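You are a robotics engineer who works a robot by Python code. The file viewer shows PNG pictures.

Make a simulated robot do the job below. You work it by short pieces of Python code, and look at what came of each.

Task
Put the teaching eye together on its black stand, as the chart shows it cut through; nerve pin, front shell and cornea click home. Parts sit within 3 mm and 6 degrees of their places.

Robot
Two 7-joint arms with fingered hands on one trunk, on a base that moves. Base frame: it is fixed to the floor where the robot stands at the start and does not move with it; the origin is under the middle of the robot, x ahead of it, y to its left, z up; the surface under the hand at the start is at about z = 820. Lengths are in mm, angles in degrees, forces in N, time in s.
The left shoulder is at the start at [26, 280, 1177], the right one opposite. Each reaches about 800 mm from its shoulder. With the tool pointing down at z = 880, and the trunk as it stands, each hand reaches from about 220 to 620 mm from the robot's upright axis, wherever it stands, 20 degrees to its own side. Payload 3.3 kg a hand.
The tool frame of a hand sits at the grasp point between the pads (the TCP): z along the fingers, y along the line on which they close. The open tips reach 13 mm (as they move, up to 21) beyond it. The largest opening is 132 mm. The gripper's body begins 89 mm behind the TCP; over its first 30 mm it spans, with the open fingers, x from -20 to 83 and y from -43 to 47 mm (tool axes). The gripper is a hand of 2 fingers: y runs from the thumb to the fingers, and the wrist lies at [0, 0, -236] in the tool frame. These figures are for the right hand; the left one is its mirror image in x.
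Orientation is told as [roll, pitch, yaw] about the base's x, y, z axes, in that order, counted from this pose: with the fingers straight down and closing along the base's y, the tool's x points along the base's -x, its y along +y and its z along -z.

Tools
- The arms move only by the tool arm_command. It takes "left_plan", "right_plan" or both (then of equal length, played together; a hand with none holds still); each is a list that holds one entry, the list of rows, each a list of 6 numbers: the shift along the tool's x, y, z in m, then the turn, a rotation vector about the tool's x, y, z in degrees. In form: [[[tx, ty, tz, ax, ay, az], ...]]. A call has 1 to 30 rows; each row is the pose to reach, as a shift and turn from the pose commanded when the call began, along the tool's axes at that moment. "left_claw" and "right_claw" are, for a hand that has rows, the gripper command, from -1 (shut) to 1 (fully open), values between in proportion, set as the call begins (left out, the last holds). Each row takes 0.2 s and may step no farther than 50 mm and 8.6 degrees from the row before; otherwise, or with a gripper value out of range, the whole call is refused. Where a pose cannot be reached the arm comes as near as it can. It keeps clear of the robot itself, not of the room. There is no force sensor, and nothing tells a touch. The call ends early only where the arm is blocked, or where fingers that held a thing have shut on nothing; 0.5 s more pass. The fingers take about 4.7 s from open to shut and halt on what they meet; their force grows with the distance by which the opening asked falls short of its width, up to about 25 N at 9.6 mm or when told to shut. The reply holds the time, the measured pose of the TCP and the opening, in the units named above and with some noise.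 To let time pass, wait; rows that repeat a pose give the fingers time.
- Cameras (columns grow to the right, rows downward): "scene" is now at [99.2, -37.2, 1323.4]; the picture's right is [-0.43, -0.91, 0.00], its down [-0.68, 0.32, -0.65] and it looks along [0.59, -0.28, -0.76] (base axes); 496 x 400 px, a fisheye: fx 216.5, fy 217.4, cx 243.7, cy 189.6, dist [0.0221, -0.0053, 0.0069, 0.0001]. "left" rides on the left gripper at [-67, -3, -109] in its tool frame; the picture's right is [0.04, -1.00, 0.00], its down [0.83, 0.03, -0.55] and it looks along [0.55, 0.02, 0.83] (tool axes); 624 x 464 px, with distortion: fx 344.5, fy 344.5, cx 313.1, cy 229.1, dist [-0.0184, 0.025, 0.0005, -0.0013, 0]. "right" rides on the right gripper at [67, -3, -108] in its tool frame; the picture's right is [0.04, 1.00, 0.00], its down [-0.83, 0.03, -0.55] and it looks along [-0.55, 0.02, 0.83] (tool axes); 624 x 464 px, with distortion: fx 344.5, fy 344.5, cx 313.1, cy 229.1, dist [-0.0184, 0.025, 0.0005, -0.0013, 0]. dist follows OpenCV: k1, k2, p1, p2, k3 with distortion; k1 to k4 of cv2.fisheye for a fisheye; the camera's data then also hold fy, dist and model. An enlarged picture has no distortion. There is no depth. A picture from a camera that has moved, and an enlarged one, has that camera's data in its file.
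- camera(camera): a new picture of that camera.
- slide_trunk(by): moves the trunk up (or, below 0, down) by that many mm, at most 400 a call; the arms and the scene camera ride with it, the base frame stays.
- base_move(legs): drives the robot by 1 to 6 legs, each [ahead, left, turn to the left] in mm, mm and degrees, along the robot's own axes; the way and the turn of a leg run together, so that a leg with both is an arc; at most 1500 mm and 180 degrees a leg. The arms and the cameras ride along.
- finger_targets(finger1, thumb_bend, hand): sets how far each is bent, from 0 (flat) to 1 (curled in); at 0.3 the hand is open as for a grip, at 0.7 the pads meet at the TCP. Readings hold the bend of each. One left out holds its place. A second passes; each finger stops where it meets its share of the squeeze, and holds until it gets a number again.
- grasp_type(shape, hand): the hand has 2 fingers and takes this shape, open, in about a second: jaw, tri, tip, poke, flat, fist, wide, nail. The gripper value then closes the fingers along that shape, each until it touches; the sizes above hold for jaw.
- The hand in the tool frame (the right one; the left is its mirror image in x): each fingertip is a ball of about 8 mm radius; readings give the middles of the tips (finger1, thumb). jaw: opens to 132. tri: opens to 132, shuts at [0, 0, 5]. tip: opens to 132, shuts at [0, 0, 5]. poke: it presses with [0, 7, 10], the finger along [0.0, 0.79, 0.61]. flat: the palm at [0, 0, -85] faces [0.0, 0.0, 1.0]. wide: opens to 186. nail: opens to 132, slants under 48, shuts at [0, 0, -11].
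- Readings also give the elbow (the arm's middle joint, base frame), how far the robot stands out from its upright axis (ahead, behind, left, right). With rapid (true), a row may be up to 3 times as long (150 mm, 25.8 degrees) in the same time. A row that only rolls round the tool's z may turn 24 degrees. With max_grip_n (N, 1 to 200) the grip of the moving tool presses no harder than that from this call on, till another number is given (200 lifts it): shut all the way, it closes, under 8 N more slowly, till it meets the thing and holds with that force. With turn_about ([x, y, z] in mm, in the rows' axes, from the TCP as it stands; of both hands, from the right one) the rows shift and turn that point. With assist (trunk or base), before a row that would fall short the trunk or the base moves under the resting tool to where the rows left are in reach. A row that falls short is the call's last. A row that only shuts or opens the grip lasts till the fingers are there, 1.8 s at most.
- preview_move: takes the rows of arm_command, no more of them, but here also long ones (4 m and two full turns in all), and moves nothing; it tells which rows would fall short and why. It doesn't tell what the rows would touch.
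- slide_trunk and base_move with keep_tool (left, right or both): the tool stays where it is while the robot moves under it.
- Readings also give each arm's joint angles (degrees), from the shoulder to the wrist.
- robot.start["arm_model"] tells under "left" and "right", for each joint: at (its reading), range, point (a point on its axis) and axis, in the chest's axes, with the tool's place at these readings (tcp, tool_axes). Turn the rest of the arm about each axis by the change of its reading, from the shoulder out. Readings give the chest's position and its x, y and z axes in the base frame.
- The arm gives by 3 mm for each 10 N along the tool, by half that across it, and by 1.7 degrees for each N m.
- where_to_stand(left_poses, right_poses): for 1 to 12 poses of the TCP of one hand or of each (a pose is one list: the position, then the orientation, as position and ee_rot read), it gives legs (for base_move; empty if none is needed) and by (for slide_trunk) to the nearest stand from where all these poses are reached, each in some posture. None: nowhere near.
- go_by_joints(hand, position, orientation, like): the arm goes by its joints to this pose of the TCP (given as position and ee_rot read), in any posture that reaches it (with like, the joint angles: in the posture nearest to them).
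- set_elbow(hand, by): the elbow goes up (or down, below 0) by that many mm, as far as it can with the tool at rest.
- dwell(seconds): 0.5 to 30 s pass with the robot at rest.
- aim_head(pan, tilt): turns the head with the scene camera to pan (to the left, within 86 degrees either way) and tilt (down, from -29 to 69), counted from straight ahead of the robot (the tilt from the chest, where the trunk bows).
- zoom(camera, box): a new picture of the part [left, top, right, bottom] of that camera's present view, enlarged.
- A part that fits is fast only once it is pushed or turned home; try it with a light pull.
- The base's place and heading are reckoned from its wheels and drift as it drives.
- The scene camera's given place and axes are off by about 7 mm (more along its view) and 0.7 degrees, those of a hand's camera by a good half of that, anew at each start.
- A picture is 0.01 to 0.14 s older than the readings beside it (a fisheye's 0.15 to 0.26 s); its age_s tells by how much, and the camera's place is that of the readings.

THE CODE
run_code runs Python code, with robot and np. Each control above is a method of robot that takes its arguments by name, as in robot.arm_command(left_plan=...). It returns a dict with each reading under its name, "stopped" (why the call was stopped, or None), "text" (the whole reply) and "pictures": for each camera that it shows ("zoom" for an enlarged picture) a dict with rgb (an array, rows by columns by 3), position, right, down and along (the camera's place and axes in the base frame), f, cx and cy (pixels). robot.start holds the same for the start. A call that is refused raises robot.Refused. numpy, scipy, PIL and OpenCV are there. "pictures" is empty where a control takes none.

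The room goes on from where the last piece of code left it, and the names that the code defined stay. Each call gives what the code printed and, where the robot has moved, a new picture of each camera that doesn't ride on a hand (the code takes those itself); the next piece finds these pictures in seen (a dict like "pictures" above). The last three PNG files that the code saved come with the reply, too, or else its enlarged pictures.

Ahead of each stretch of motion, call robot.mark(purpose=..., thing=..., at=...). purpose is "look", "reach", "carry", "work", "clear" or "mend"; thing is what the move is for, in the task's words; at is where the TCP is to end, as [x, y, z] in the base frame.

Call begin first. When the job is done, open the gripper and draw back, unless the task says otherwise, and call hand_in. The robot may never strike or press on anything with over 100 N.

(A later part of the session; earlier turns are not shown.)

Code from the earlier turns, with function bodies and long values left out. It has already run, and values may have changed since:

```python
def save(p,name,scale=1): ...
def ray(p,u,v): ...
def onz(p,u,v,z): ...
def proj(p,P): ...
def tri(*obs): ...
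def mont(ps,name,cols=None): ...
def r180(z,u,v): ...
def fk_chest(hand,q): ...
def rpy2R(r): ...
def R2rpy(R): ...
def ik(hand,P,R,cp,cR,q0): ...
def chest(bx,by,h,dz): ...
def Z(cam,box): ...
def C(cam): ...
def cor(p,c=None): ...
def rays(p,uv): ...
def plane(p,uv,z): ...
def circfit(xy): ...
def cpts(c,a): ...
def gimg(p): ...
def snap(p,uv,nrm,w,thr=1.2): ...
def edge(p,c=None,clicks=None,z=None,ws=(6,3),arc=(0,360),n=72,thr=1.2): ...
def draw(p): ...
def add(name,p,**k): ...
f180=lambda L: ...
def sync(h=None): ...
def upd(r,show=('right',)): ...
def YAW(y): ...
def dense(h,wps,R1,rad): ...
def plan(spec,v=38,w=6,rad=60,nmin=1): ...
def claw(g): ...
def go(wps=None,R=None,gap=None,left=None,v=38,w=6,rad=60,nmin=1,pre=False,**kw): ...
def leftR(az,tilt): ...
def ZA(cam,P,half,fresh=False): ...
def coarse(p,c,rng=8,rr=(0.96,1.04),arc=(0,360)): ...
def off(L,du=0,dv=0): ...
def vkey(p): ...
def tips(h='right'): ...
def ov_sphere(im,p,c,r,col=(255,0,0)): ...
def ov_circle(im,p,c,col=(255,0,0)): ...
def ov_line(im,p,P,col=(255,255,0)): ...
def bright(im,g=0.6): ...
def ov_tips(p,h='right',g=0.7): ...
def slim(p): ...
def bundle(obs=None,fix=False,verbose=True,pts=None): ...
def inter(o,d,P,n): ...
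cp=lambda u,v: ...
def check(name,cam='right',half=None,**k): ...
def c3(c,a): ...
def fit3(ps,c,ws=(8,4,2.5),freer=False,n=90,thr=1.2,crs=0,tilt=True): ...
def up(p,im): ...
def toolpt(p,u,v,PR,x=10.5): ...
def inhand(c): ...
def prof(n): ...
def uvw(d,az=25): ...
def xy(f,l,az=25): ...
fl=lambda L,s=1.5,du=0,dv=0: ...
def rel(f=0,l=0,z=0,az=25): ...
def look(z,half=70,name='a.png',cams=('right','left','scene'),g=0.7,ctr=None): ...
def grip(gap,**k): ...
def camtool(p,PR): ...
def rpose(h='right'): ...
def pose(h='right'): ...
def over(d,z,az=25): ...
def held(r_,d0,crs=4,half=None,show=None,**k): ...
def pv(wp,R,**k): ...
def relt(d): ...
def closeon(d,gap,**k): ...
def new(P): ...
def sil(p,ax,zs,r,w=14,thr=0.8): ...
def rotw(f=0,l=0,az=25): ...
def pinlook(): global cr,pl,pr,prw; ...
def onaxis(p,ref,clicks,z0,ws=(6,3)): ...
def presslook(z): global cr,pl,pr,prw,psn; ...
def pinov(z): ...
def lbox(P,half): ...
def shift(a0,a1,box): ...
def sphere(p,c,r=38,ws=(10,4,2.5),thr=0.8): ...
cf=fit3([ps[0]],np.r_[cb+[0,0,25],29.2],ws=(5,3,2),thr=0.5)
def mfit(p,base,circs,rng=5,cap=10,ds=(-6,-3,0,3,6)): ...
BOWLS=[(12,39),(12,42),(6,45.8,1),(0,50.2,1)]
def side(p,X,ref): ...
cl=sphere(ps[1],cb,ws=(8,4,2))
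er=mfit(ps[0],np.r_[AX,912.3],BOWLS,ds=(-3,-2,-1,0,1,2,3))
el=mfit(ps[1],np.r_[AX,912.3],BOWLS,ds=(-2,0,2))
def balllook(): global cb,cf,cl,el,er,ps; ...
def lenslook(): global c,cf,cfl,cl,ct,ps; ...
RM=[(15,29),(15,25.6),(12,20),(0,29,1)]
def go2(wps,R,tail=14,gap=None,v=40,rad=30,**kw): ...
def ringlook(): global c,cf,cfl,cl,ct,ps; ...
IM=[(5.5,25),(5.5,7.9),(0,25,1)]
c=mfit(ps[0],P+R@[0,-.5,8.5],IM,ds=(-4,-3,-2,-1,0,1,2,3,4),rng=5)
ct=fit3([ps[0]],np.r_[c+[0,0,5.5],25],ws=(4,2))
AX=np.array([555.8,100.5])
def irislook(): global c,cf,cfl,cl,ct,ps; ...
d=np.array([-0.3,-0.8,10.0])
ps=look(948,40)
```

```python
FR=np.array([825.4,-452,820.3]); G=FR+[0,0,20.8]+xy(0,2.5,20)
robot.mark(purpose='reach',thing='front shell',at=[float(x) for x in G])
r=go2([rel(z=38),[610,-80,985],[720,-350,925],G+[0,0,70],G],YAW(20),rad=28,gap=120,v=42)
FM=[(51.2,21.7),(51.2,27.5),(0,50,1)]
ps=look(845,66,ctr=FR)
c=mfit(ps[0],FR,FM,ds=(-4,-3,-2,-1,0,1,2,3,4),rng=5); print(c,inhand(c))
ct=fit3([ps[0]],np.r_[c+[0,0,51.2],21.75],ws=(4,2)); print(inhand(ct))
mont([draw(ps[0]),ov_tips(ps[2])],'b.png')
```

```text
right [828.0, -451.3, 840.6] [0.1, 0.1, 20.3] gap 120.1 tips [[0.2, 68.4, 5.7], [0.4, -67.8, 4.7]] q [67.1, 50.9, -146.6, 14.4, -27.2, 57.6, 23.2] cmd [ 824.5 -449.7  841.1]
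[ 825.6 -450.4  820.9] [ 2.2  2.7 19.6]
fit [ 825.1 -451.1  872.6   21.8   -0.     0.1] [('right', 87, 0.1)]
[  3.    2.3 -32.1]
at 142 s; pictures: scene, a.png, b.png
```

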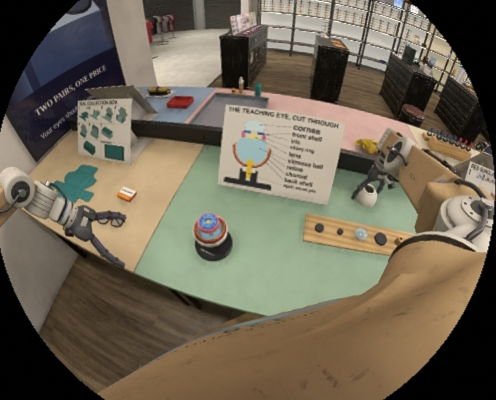

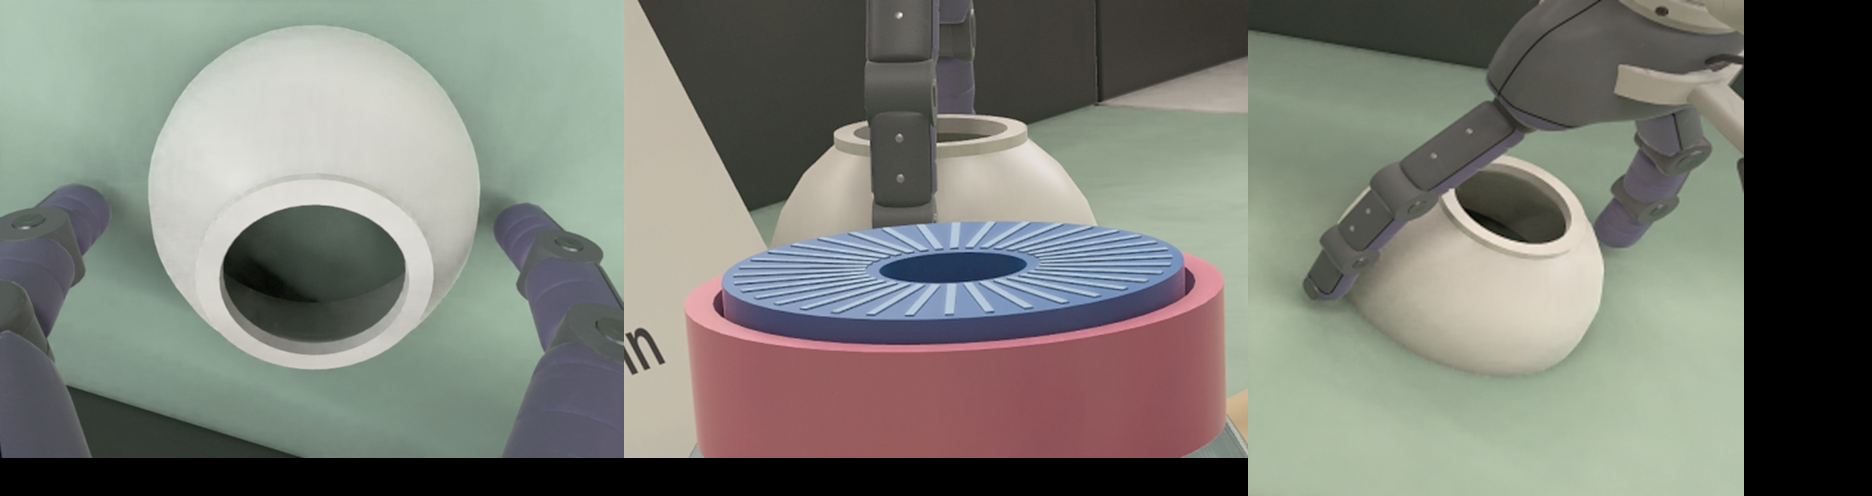

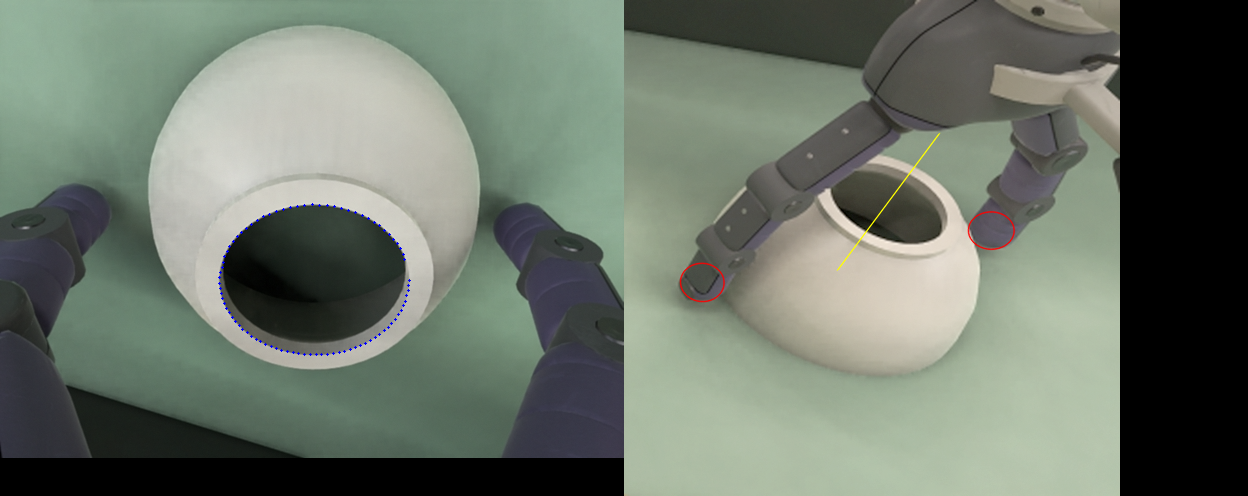

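```python
closeon([2.4,3.6,0],88,n=6,max_grip_n=10)
ps=look(845,66,ctr=FR,cams=('right','scene'))
P,R=pose()
c=mfit(ps[0],P+R@[0,-2,19.4],FM,ds=(-4,-3,-2,-1,0,1,2,3,4),rng=5); print(c,inhand(c))
ct=fit3([ps[0]],np.r_[c+[0,0,51.2],21.75],ws=(4,2)); print(inhand(ct))
```

```text
right [824.3, -448.4, 840.4] [0.2, 0.1, 20.3] gap 90.0 tips [[0.1, 51.2, 5.9], [0.8, -56.3, 4.7]] q [68.4, 51.2, -143.3, 16.3, -33.0, 54.7, 17.8] cmd [ 821.1 -447.1  841.1]
[ 824.8 -452.4  821.6] [ 1.5 -2.7 19.2]
fit [ 824.6 -452.3  873.6   21.8   -0.1    0.1] [('right', 86, 0.1)]
[  1.7  -2.5 -32.7]
at 143 s; pictures: scene, a.png
```

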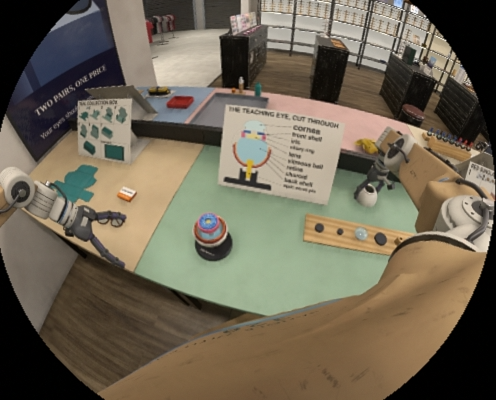

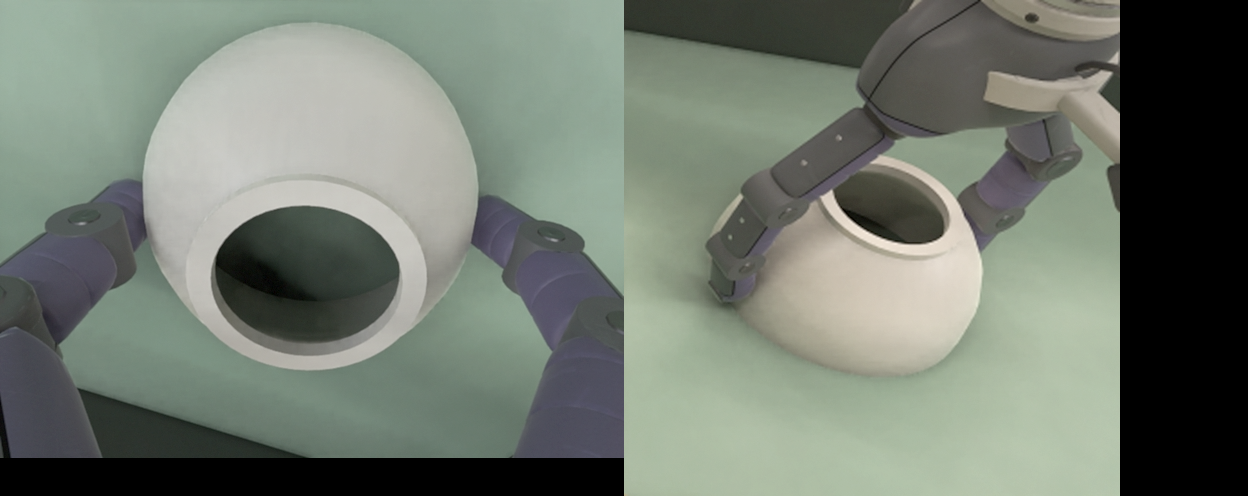

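```python
d=np.array([1.4,-2.6,19.3]); AX=np.array([555.1,100.0])
robot.mark(purpose='carry',thing='front shell',at=[float(x) for x in over(d,931.5)])
r=go2([rel(-8,0,50),[715,-350,925],[590,-60,1005],over(d,1012),over(d,954)],YAW(25),v=38,rad=35)
def frontlook():
    global ps,c,ct,cl,el,er
    P,R=pose(); ps=look(925,68)
    ct=fit3([ps[0]],np.r_[P+R@(d-[0,0,51.6]),21.75],ws=(6,3,2),crs=2); print(inhand(ct))
    el=mfit(ps[1],np.r_[AX,912.3],[(0,50.2,1),(6,45.8,1),(12,42,1)],ds=(0,),rng=4)
    cl=mfit(ps[1],np.r_[AX,ct[2]-52],FM,ds=(0,),rng=4)
    pw=ZA('right',np.r_[AX,860],70); er=mfit(pw,np.r_[AX,820.3],[(0,60,1),(10,60,1),(14,56,1)],ds=(0,),rng=4)
    es=mfit(ps[2],np.r_[AX,912.3],[(0,50.2,1)],ds=(0,),rng=3); cs=mfit(ps[2],np.r_[AX,ct[2]-52],FM,ds=(0,),rng=3)
    print('l (stand base)',side(ps[0],ct,er),'l scene',side(ps[2],cs,es),'f',side(ps[1],cl,el),'h',cl[2]-el[2])
    mont([up(p,draw(p)) for p in ps+[pw]],'b.png',2)
frontlook()
```

```text
right [554.3, 103.1, 955.5] [0.3, 0.1, 25.2] gap 90.0 tips [[0.2, 51.5, 5.7], [-0.1, -56.8, 5.6]] q [101.1, 2.1, -114.0, 82.3, -67.6, 13.4, 89.6] cmd [555.3 102.9 954. ]
fit [554.5  97.9 988.1  21.8   0.    0. ] [('right', 87, 0.1)]
[  1.8  -2.8 -33. ]
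l (stand base) -0.2678339796415572 l scene -1.3370949588726766 f -0.8967458527374398 h 24.578831919049207
at 149 s; pictures: scene, a.png, b.png
```

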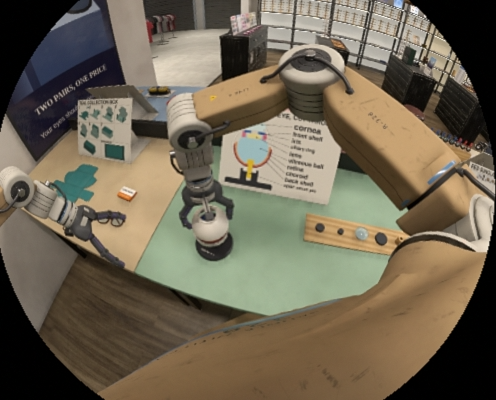

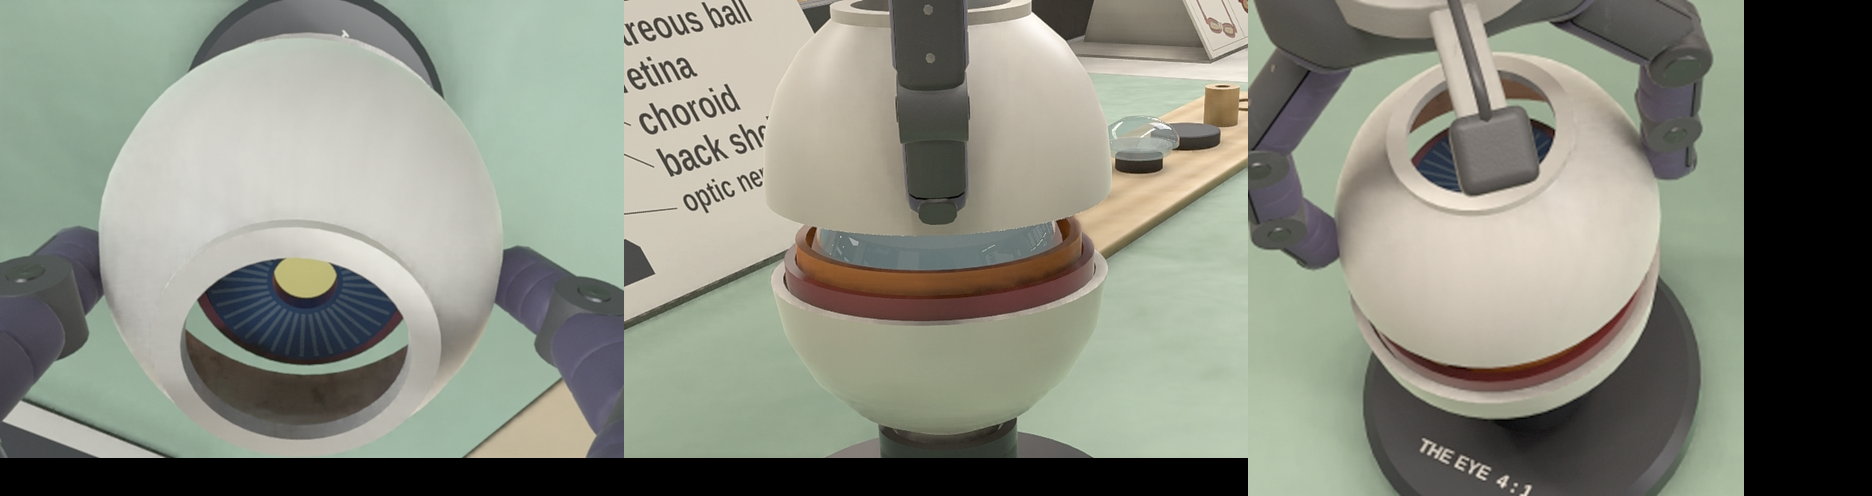

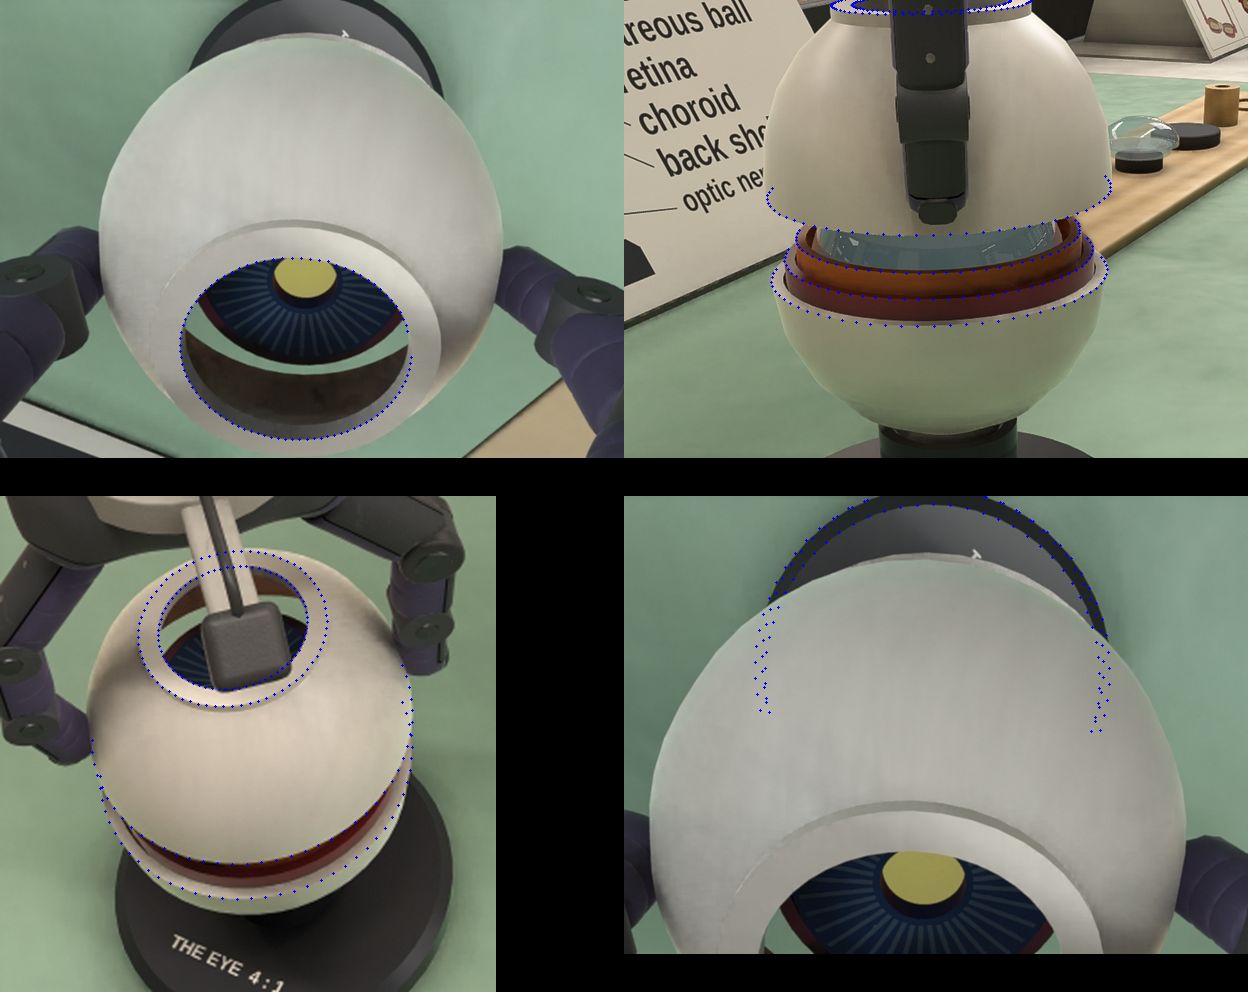

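```python
def pupil():
    k=mfit(ps[0],np.r_[er[:2],er[2]+128.6],[(5.5,25),(5.5,7.9),(0,7.9)],ds=(0,),rng=3); print('l vs iris',side(ps[0],ct,k)+0.25)
pupil()
r=go([rel(0.9,0.6,-15.5)],v=5)
frontlook(); pupil()
```

```text
l vs iris -0.3641459971197504
right [555.8, 103.2, 938.0] [0.3, 0.0, 25.3] gap 90.0 tips [[0.2, 51.5, 5.7], [-0.1, -56.8, 5.6]] q [98.9, 1.4, -115.1, 80.3, -66.4, 12.2, 88.6] cmd [555.8 103.9 938.5]
fit [556.1  99.8 971.9  21.8   0.1  -0.1] [('right', 88, 0.11)]
[  1.8  -2.8 -32.8]
l (stand base) -0.2122440751501604 l scene -0.7868321856470093 f 1.2021279469474921 h 7.607383093287012
l vs iris 0.18188288642046235
at 150 s; pictures: scene, a.png, b.png
```

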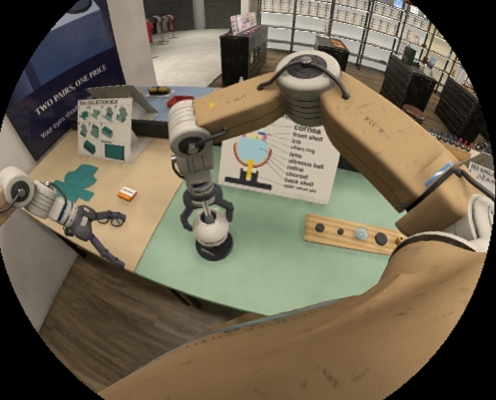

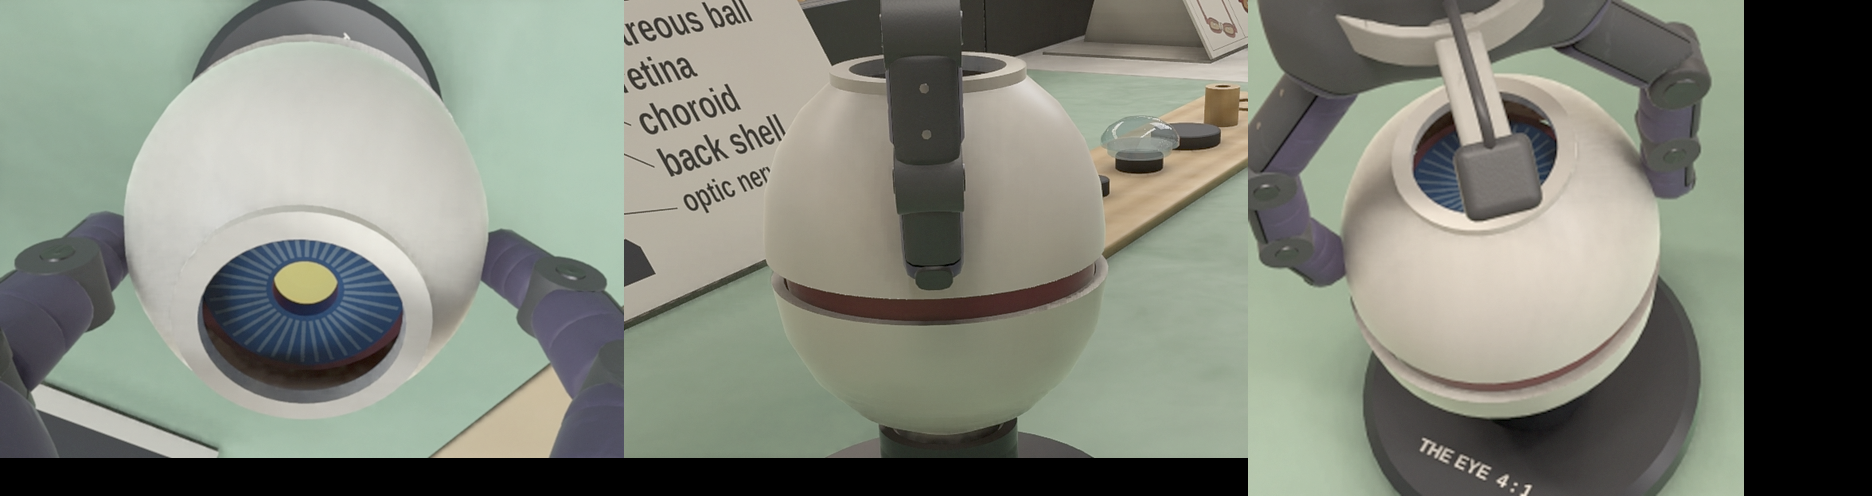

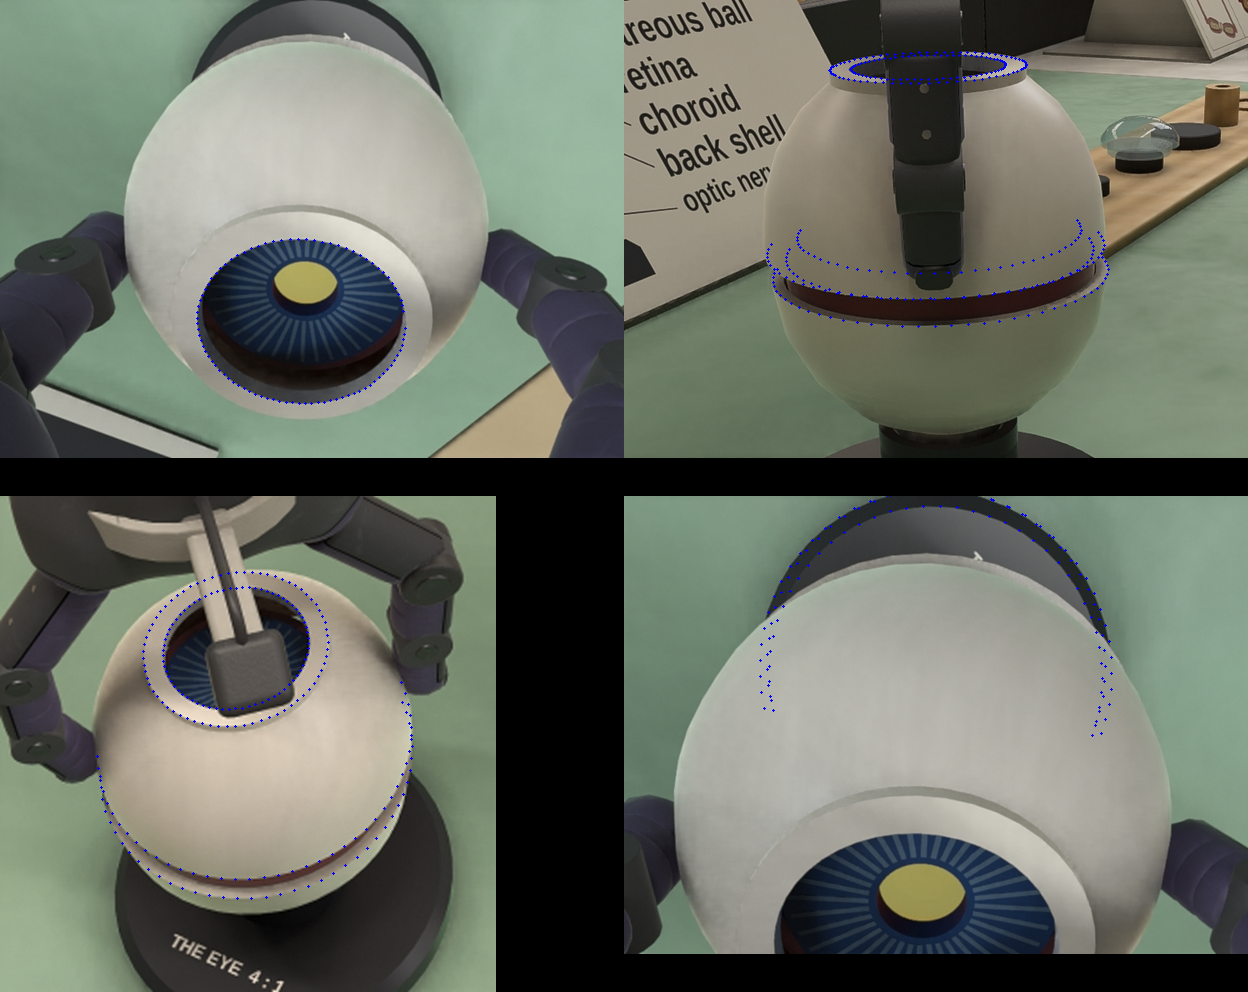

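```python
r=go([rel(-1.0,0.15,-0.3),rel(-1.0,0.15,-4.5)],v=1.5,rad=0.5)
frontlook(); pupil()
```

```text
right [553.8, 101.9, 933.8] [0.3, 0.0, 25.3] gap 90.0 tips [[0.2, 51.5, 5.7], [-0.1, -56.8, 5.6]] q [98.3, 1.4, -115.3, 80.3, -66.1, 11.7, 88.6] cmd [554.9 103.6 934. ]
fit [554.2  98.6 968.1  21.8   0.3  -0.4] [('right', 88, 0.07)]
[  2.1  -2.8 -32.8]
l (stand base) -0.042437464576407895 l scene 0.16489660585102345 f 0.35439251178347947 h 2.715127308214619
l vs iris 0.26804649366232663
at 152 s; pictures: scene, a.png, b.png
```

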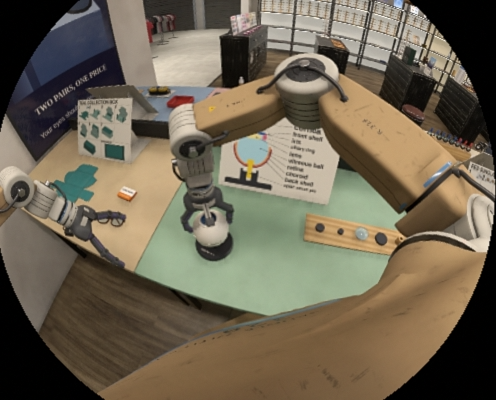

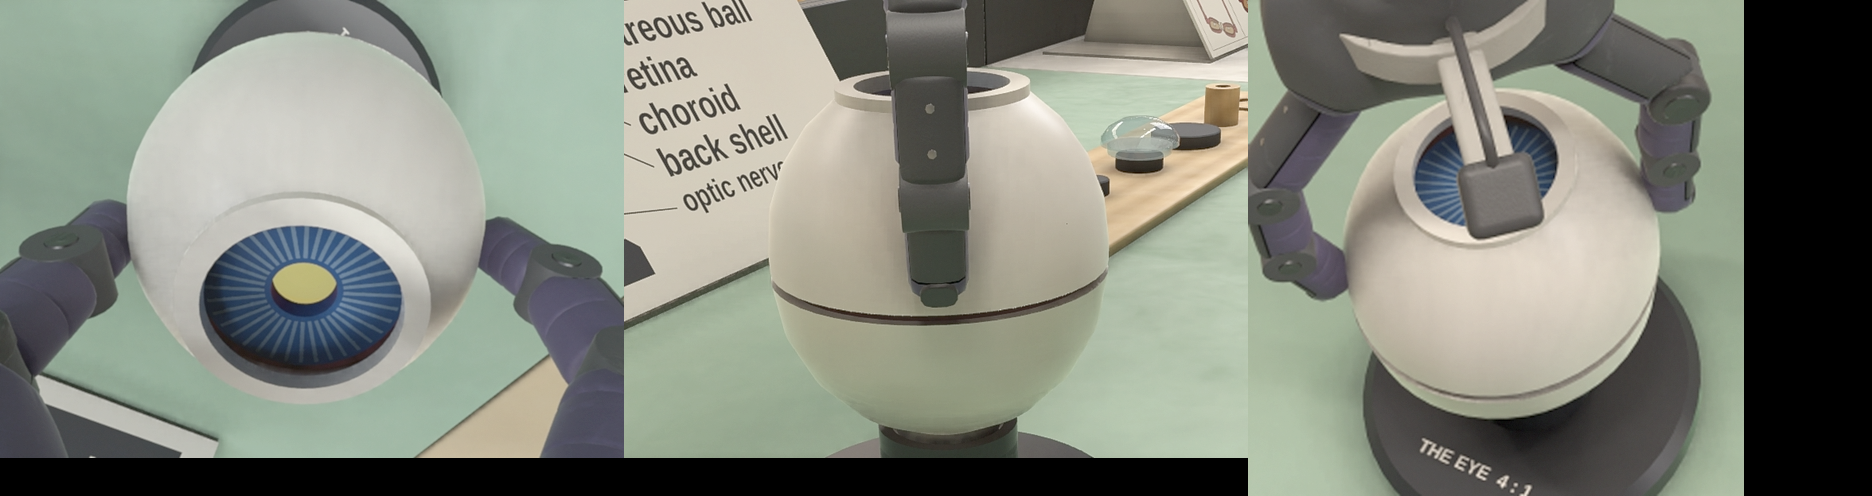

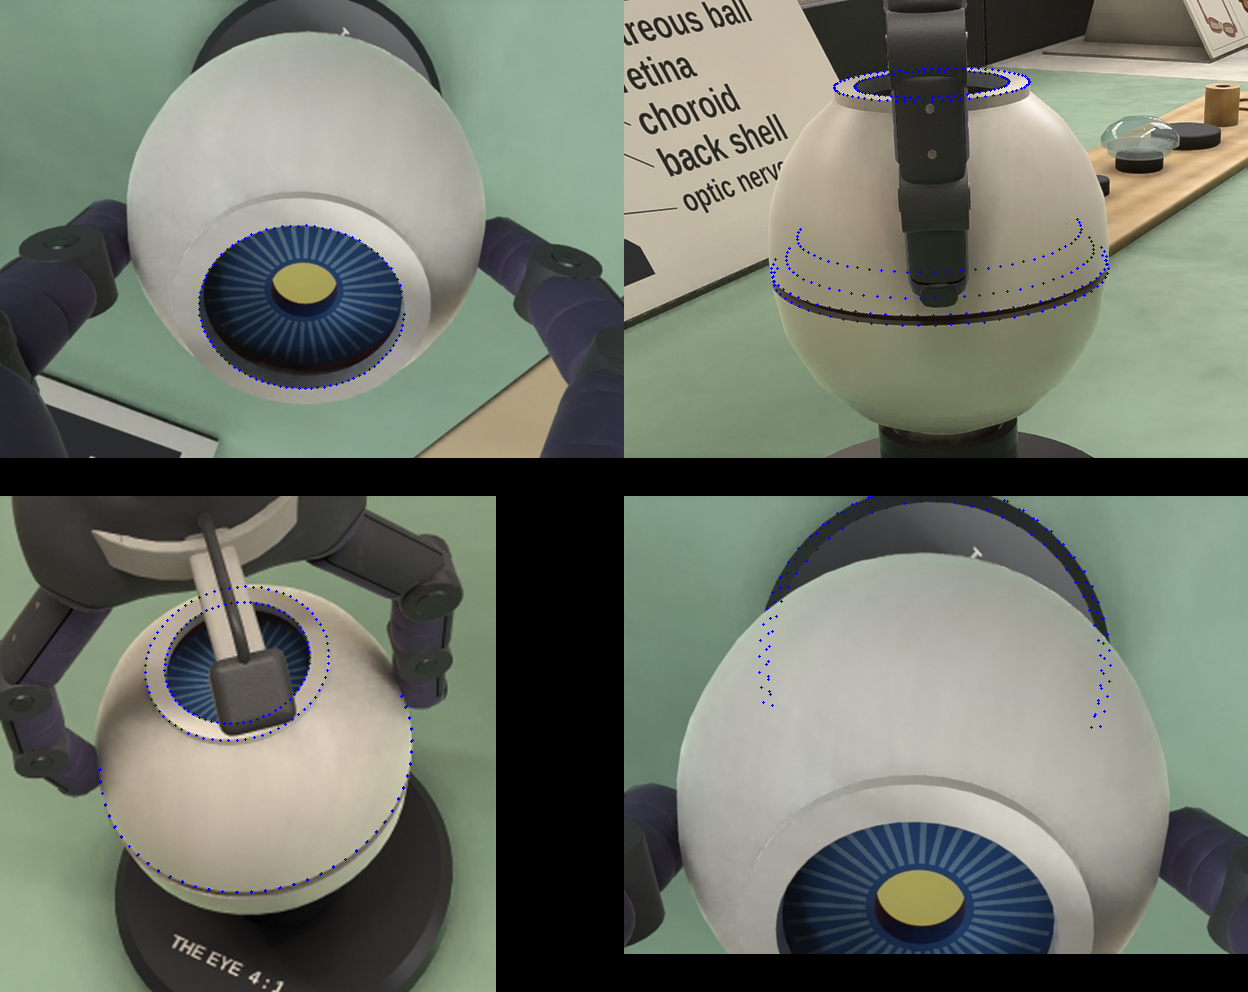

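```python
robot.mark(purpose='work',thing='front shell',at=[555,103,930])
BX=lbox(np.r_[AX,893],88); BS=lbox(np.r_[AX+xy(15,40)[:2],913],30)
a0=Z('left',BX); s0=Z('left',BS)
r=go([rel(-0.2,0,-11.5)],v=2,gap=78,max_grip_n=20)
a1=Z('left',BX); s1=Z('left',BS)
frontlook()
mont([up(p,p['rgb']) for p in (a0,a1,s0,s1)],'b.png',2)
```

```text
right [554.1, 103.7, 928.9] [0.1, -0.1, 25.3] gap 87.0 tips [[0.1, 51.6, 5.7], [-0.1, -56.7, 3.9]] q [98.1, 0.7, -116.9, 79.4, -64.6, 12.0, 88.6] cmd [554.7 103.5 922.5]
fit [555.2 100.3 964.8  21.8  -0.2   0.1] [('right', 87, 0.09)]
[  1.7  -2.7 -34.3]
l (stand base) 0.5866157895349859 l scene 0.13738709088253695 f -0.2743055282002768 h -0.06302695900706112
at 154 s; pictures: scene, a.png, b.png
```

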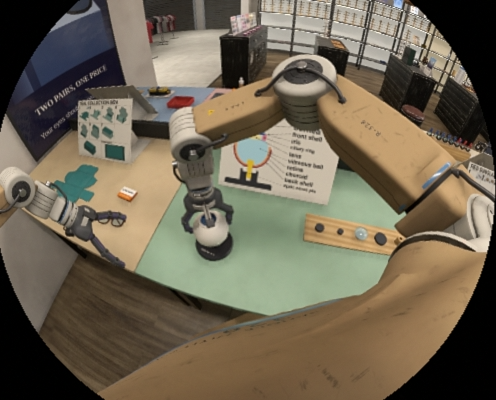

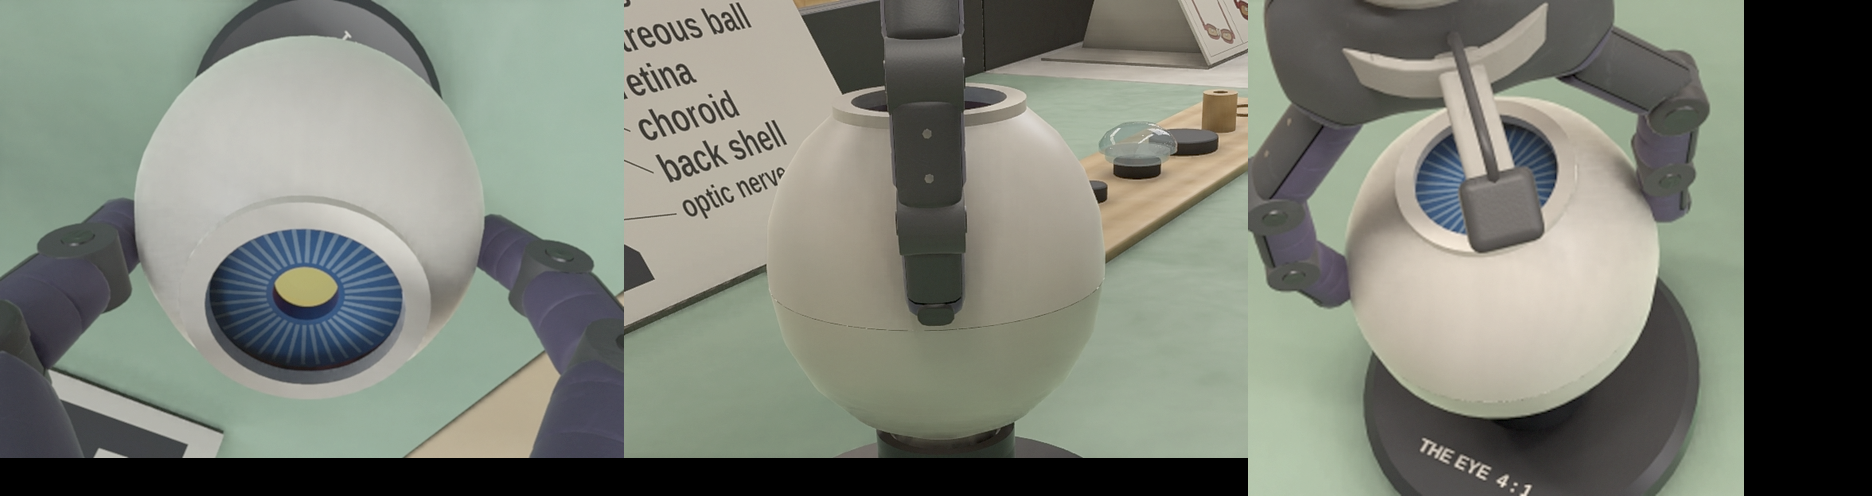

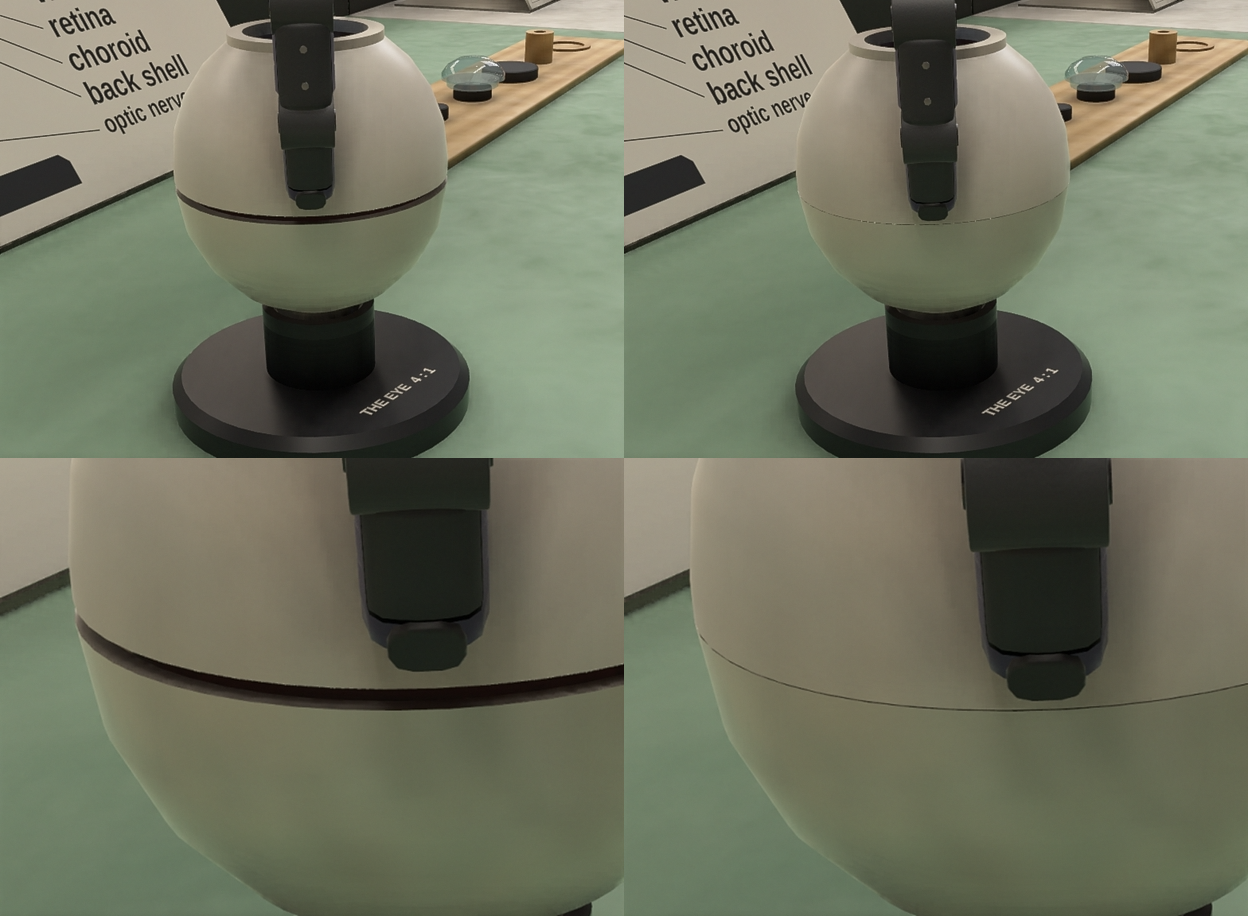

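```python
r=go([rel(0,0,14)],v=3.5)
a2=Z('left',BX); s2=Z('left',BS)
print('top',shift(a1,a2,(210,20,270,90)),'stand',shift(a1,a2,(350,350,470,430)),shift(a1,a2,(165,340,260,440)),'background',shift(a1,a2,(480,10,600,90)))
mont([up(p,p['rgb']) for p in (a1,a2,s1,s2)],'b.png',2)
```

```text
right [553.7, 101.9, 937.9] [0.3, 0.1, 25.2] gap 85.5 tips [[0.3, 49.7, 5.2], [0.2, -55.8, 4.2]] q [99.0, 1.3, -115.9, 81.0, -65.4, 12.1, 89.4] cmd [554.7 103.5 936.5]
top [ -6.5 -14.6] stand [0.9 0.8] [1.1 0.9] background [0.4 0.3]
at 156 s; pictures: scene, b.png
```

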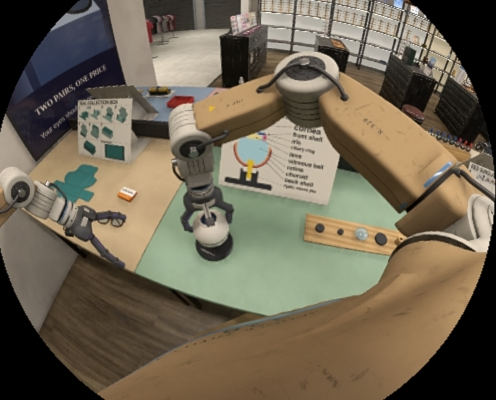

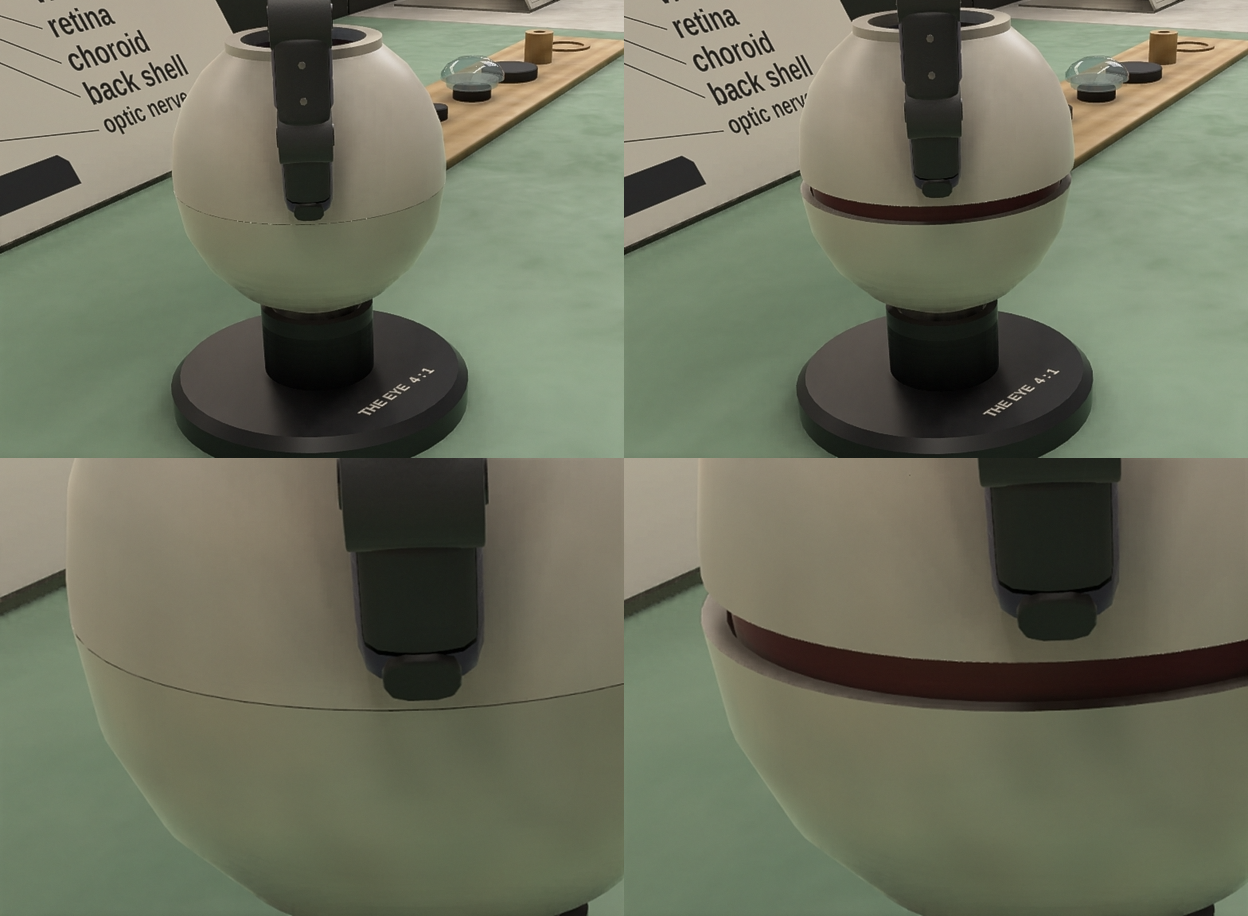

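```python
robot.mark(purpose='mend',thing='front shell',at=[555,103,930])
d=np.array([1.5,-2.9,19.0])
r=go([rel(0,0,19),rel(0,0,1.8)],v=7,rad=2)
frontlook(); pupil()
```

```text
right [555.2, 101.6, 939.2] [0.3, 0.2, 25.3] gap 85.5 tips [[0.3, 49.7, 5.2], [0.2, -55.8, 4.2]] q [98.9, 1.4, -115.5, 80.7, -65.9, 12.2, 88.9] cmd [554.7 103.5 938.3]
fit [555.1  98.9 973.   21.8   0.1   0.1] [('right', 88, 0.1)]
[  1.7  -3.2 -32.9]
l (stand base) -0.562714205638138 l scene 0.757994117049525 f 0.6861322854202573 h 7.125701060381971
l vs iris 0.056574966762574036
at 157 s; pictures: scene, a.png, b.png
```

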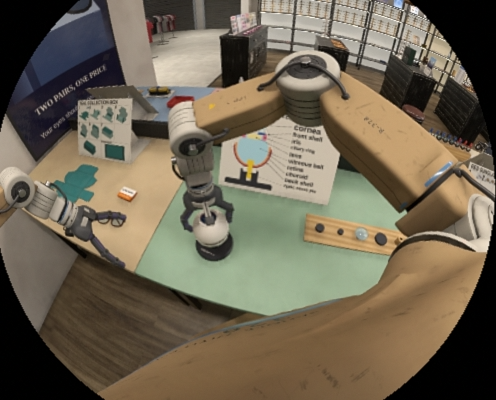

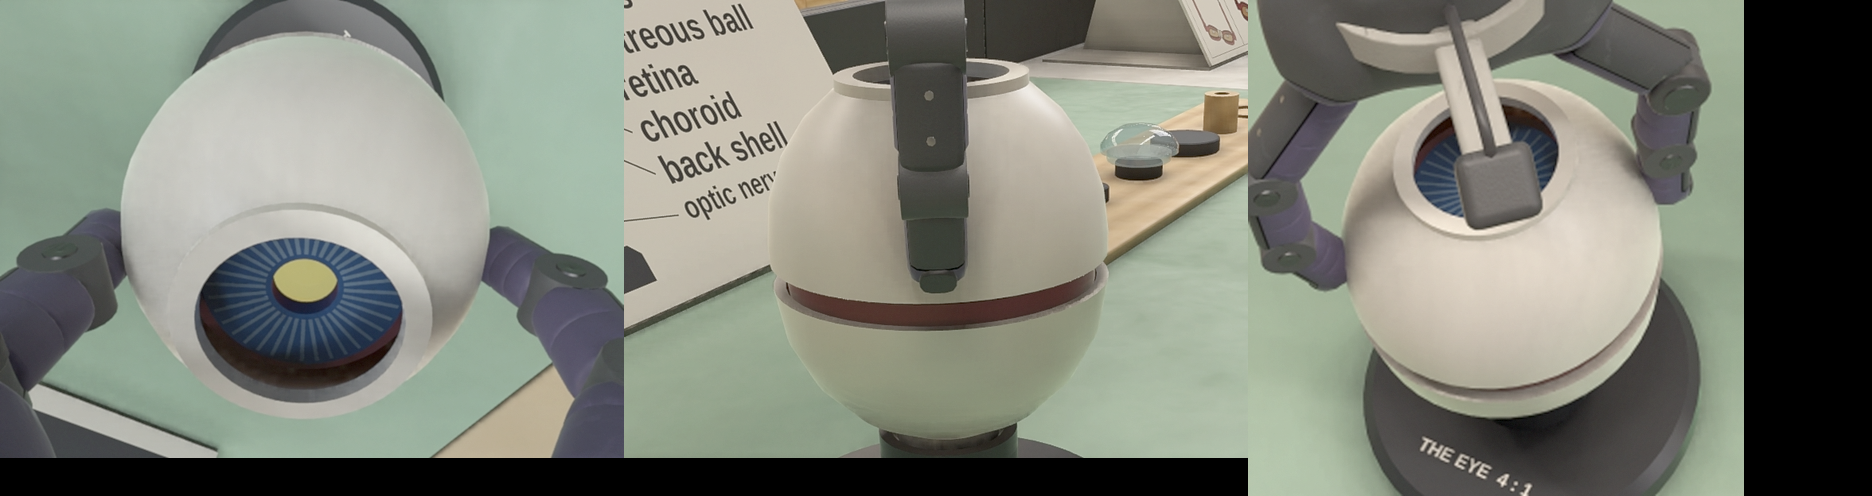

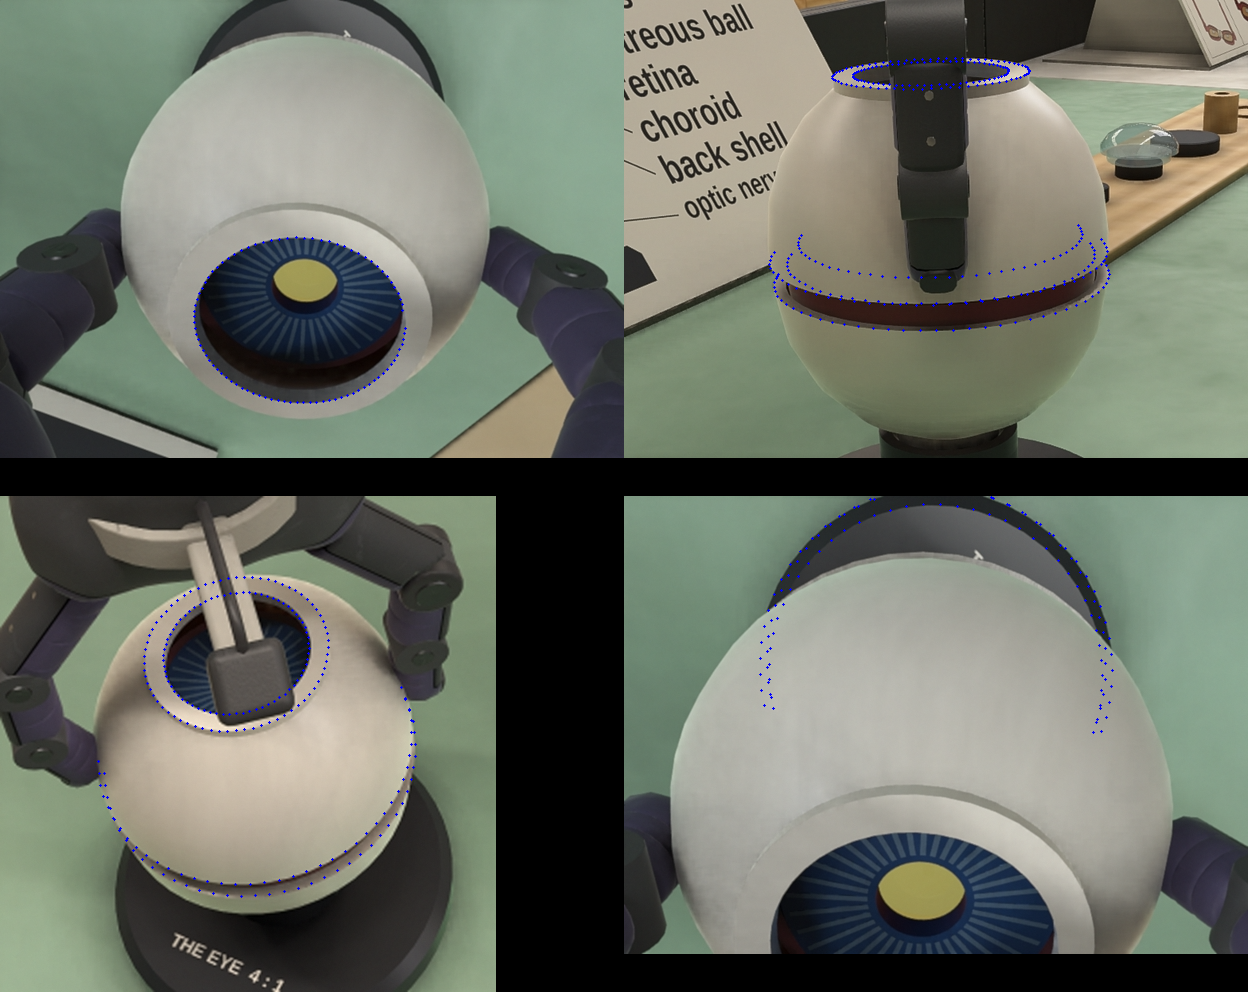

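```python
r=go([rel(-0.5,0.1,-0.5),rel(-0.5,0.1,-8.5)],v=2.2,rad=0.5)
a3=Z('left',BX); s3=Z('left',BS)
frontlook()
mont([up(p,p['rgb']) for p in (a1,a3,s1,s3)],'b.png',2)
```

```text
right [552.8, 101.7, 931.1] [0.3, 0.1, 25.3] gap 85.5 tips [[0.3, 49.7, 5.2], [0.2, -55.8, 4.2]] q [98.1, 1.3, -115.8, 80.5, -65.5, 11.4, 88.9] cmd [554.2 103.4 929.8]
fit [555.3  98.5 965.4  21.8   0.2  -0. ] [('right', 87, 0.07)]
[  1.7  -3.2 -33.2]
l (stand base) -0.4124632784118747 l scene -0.10730860653330893 f -0.9013023719331446 h 1.0808316125880992
at 158 s; pictures: scene, a.png, b.png
```

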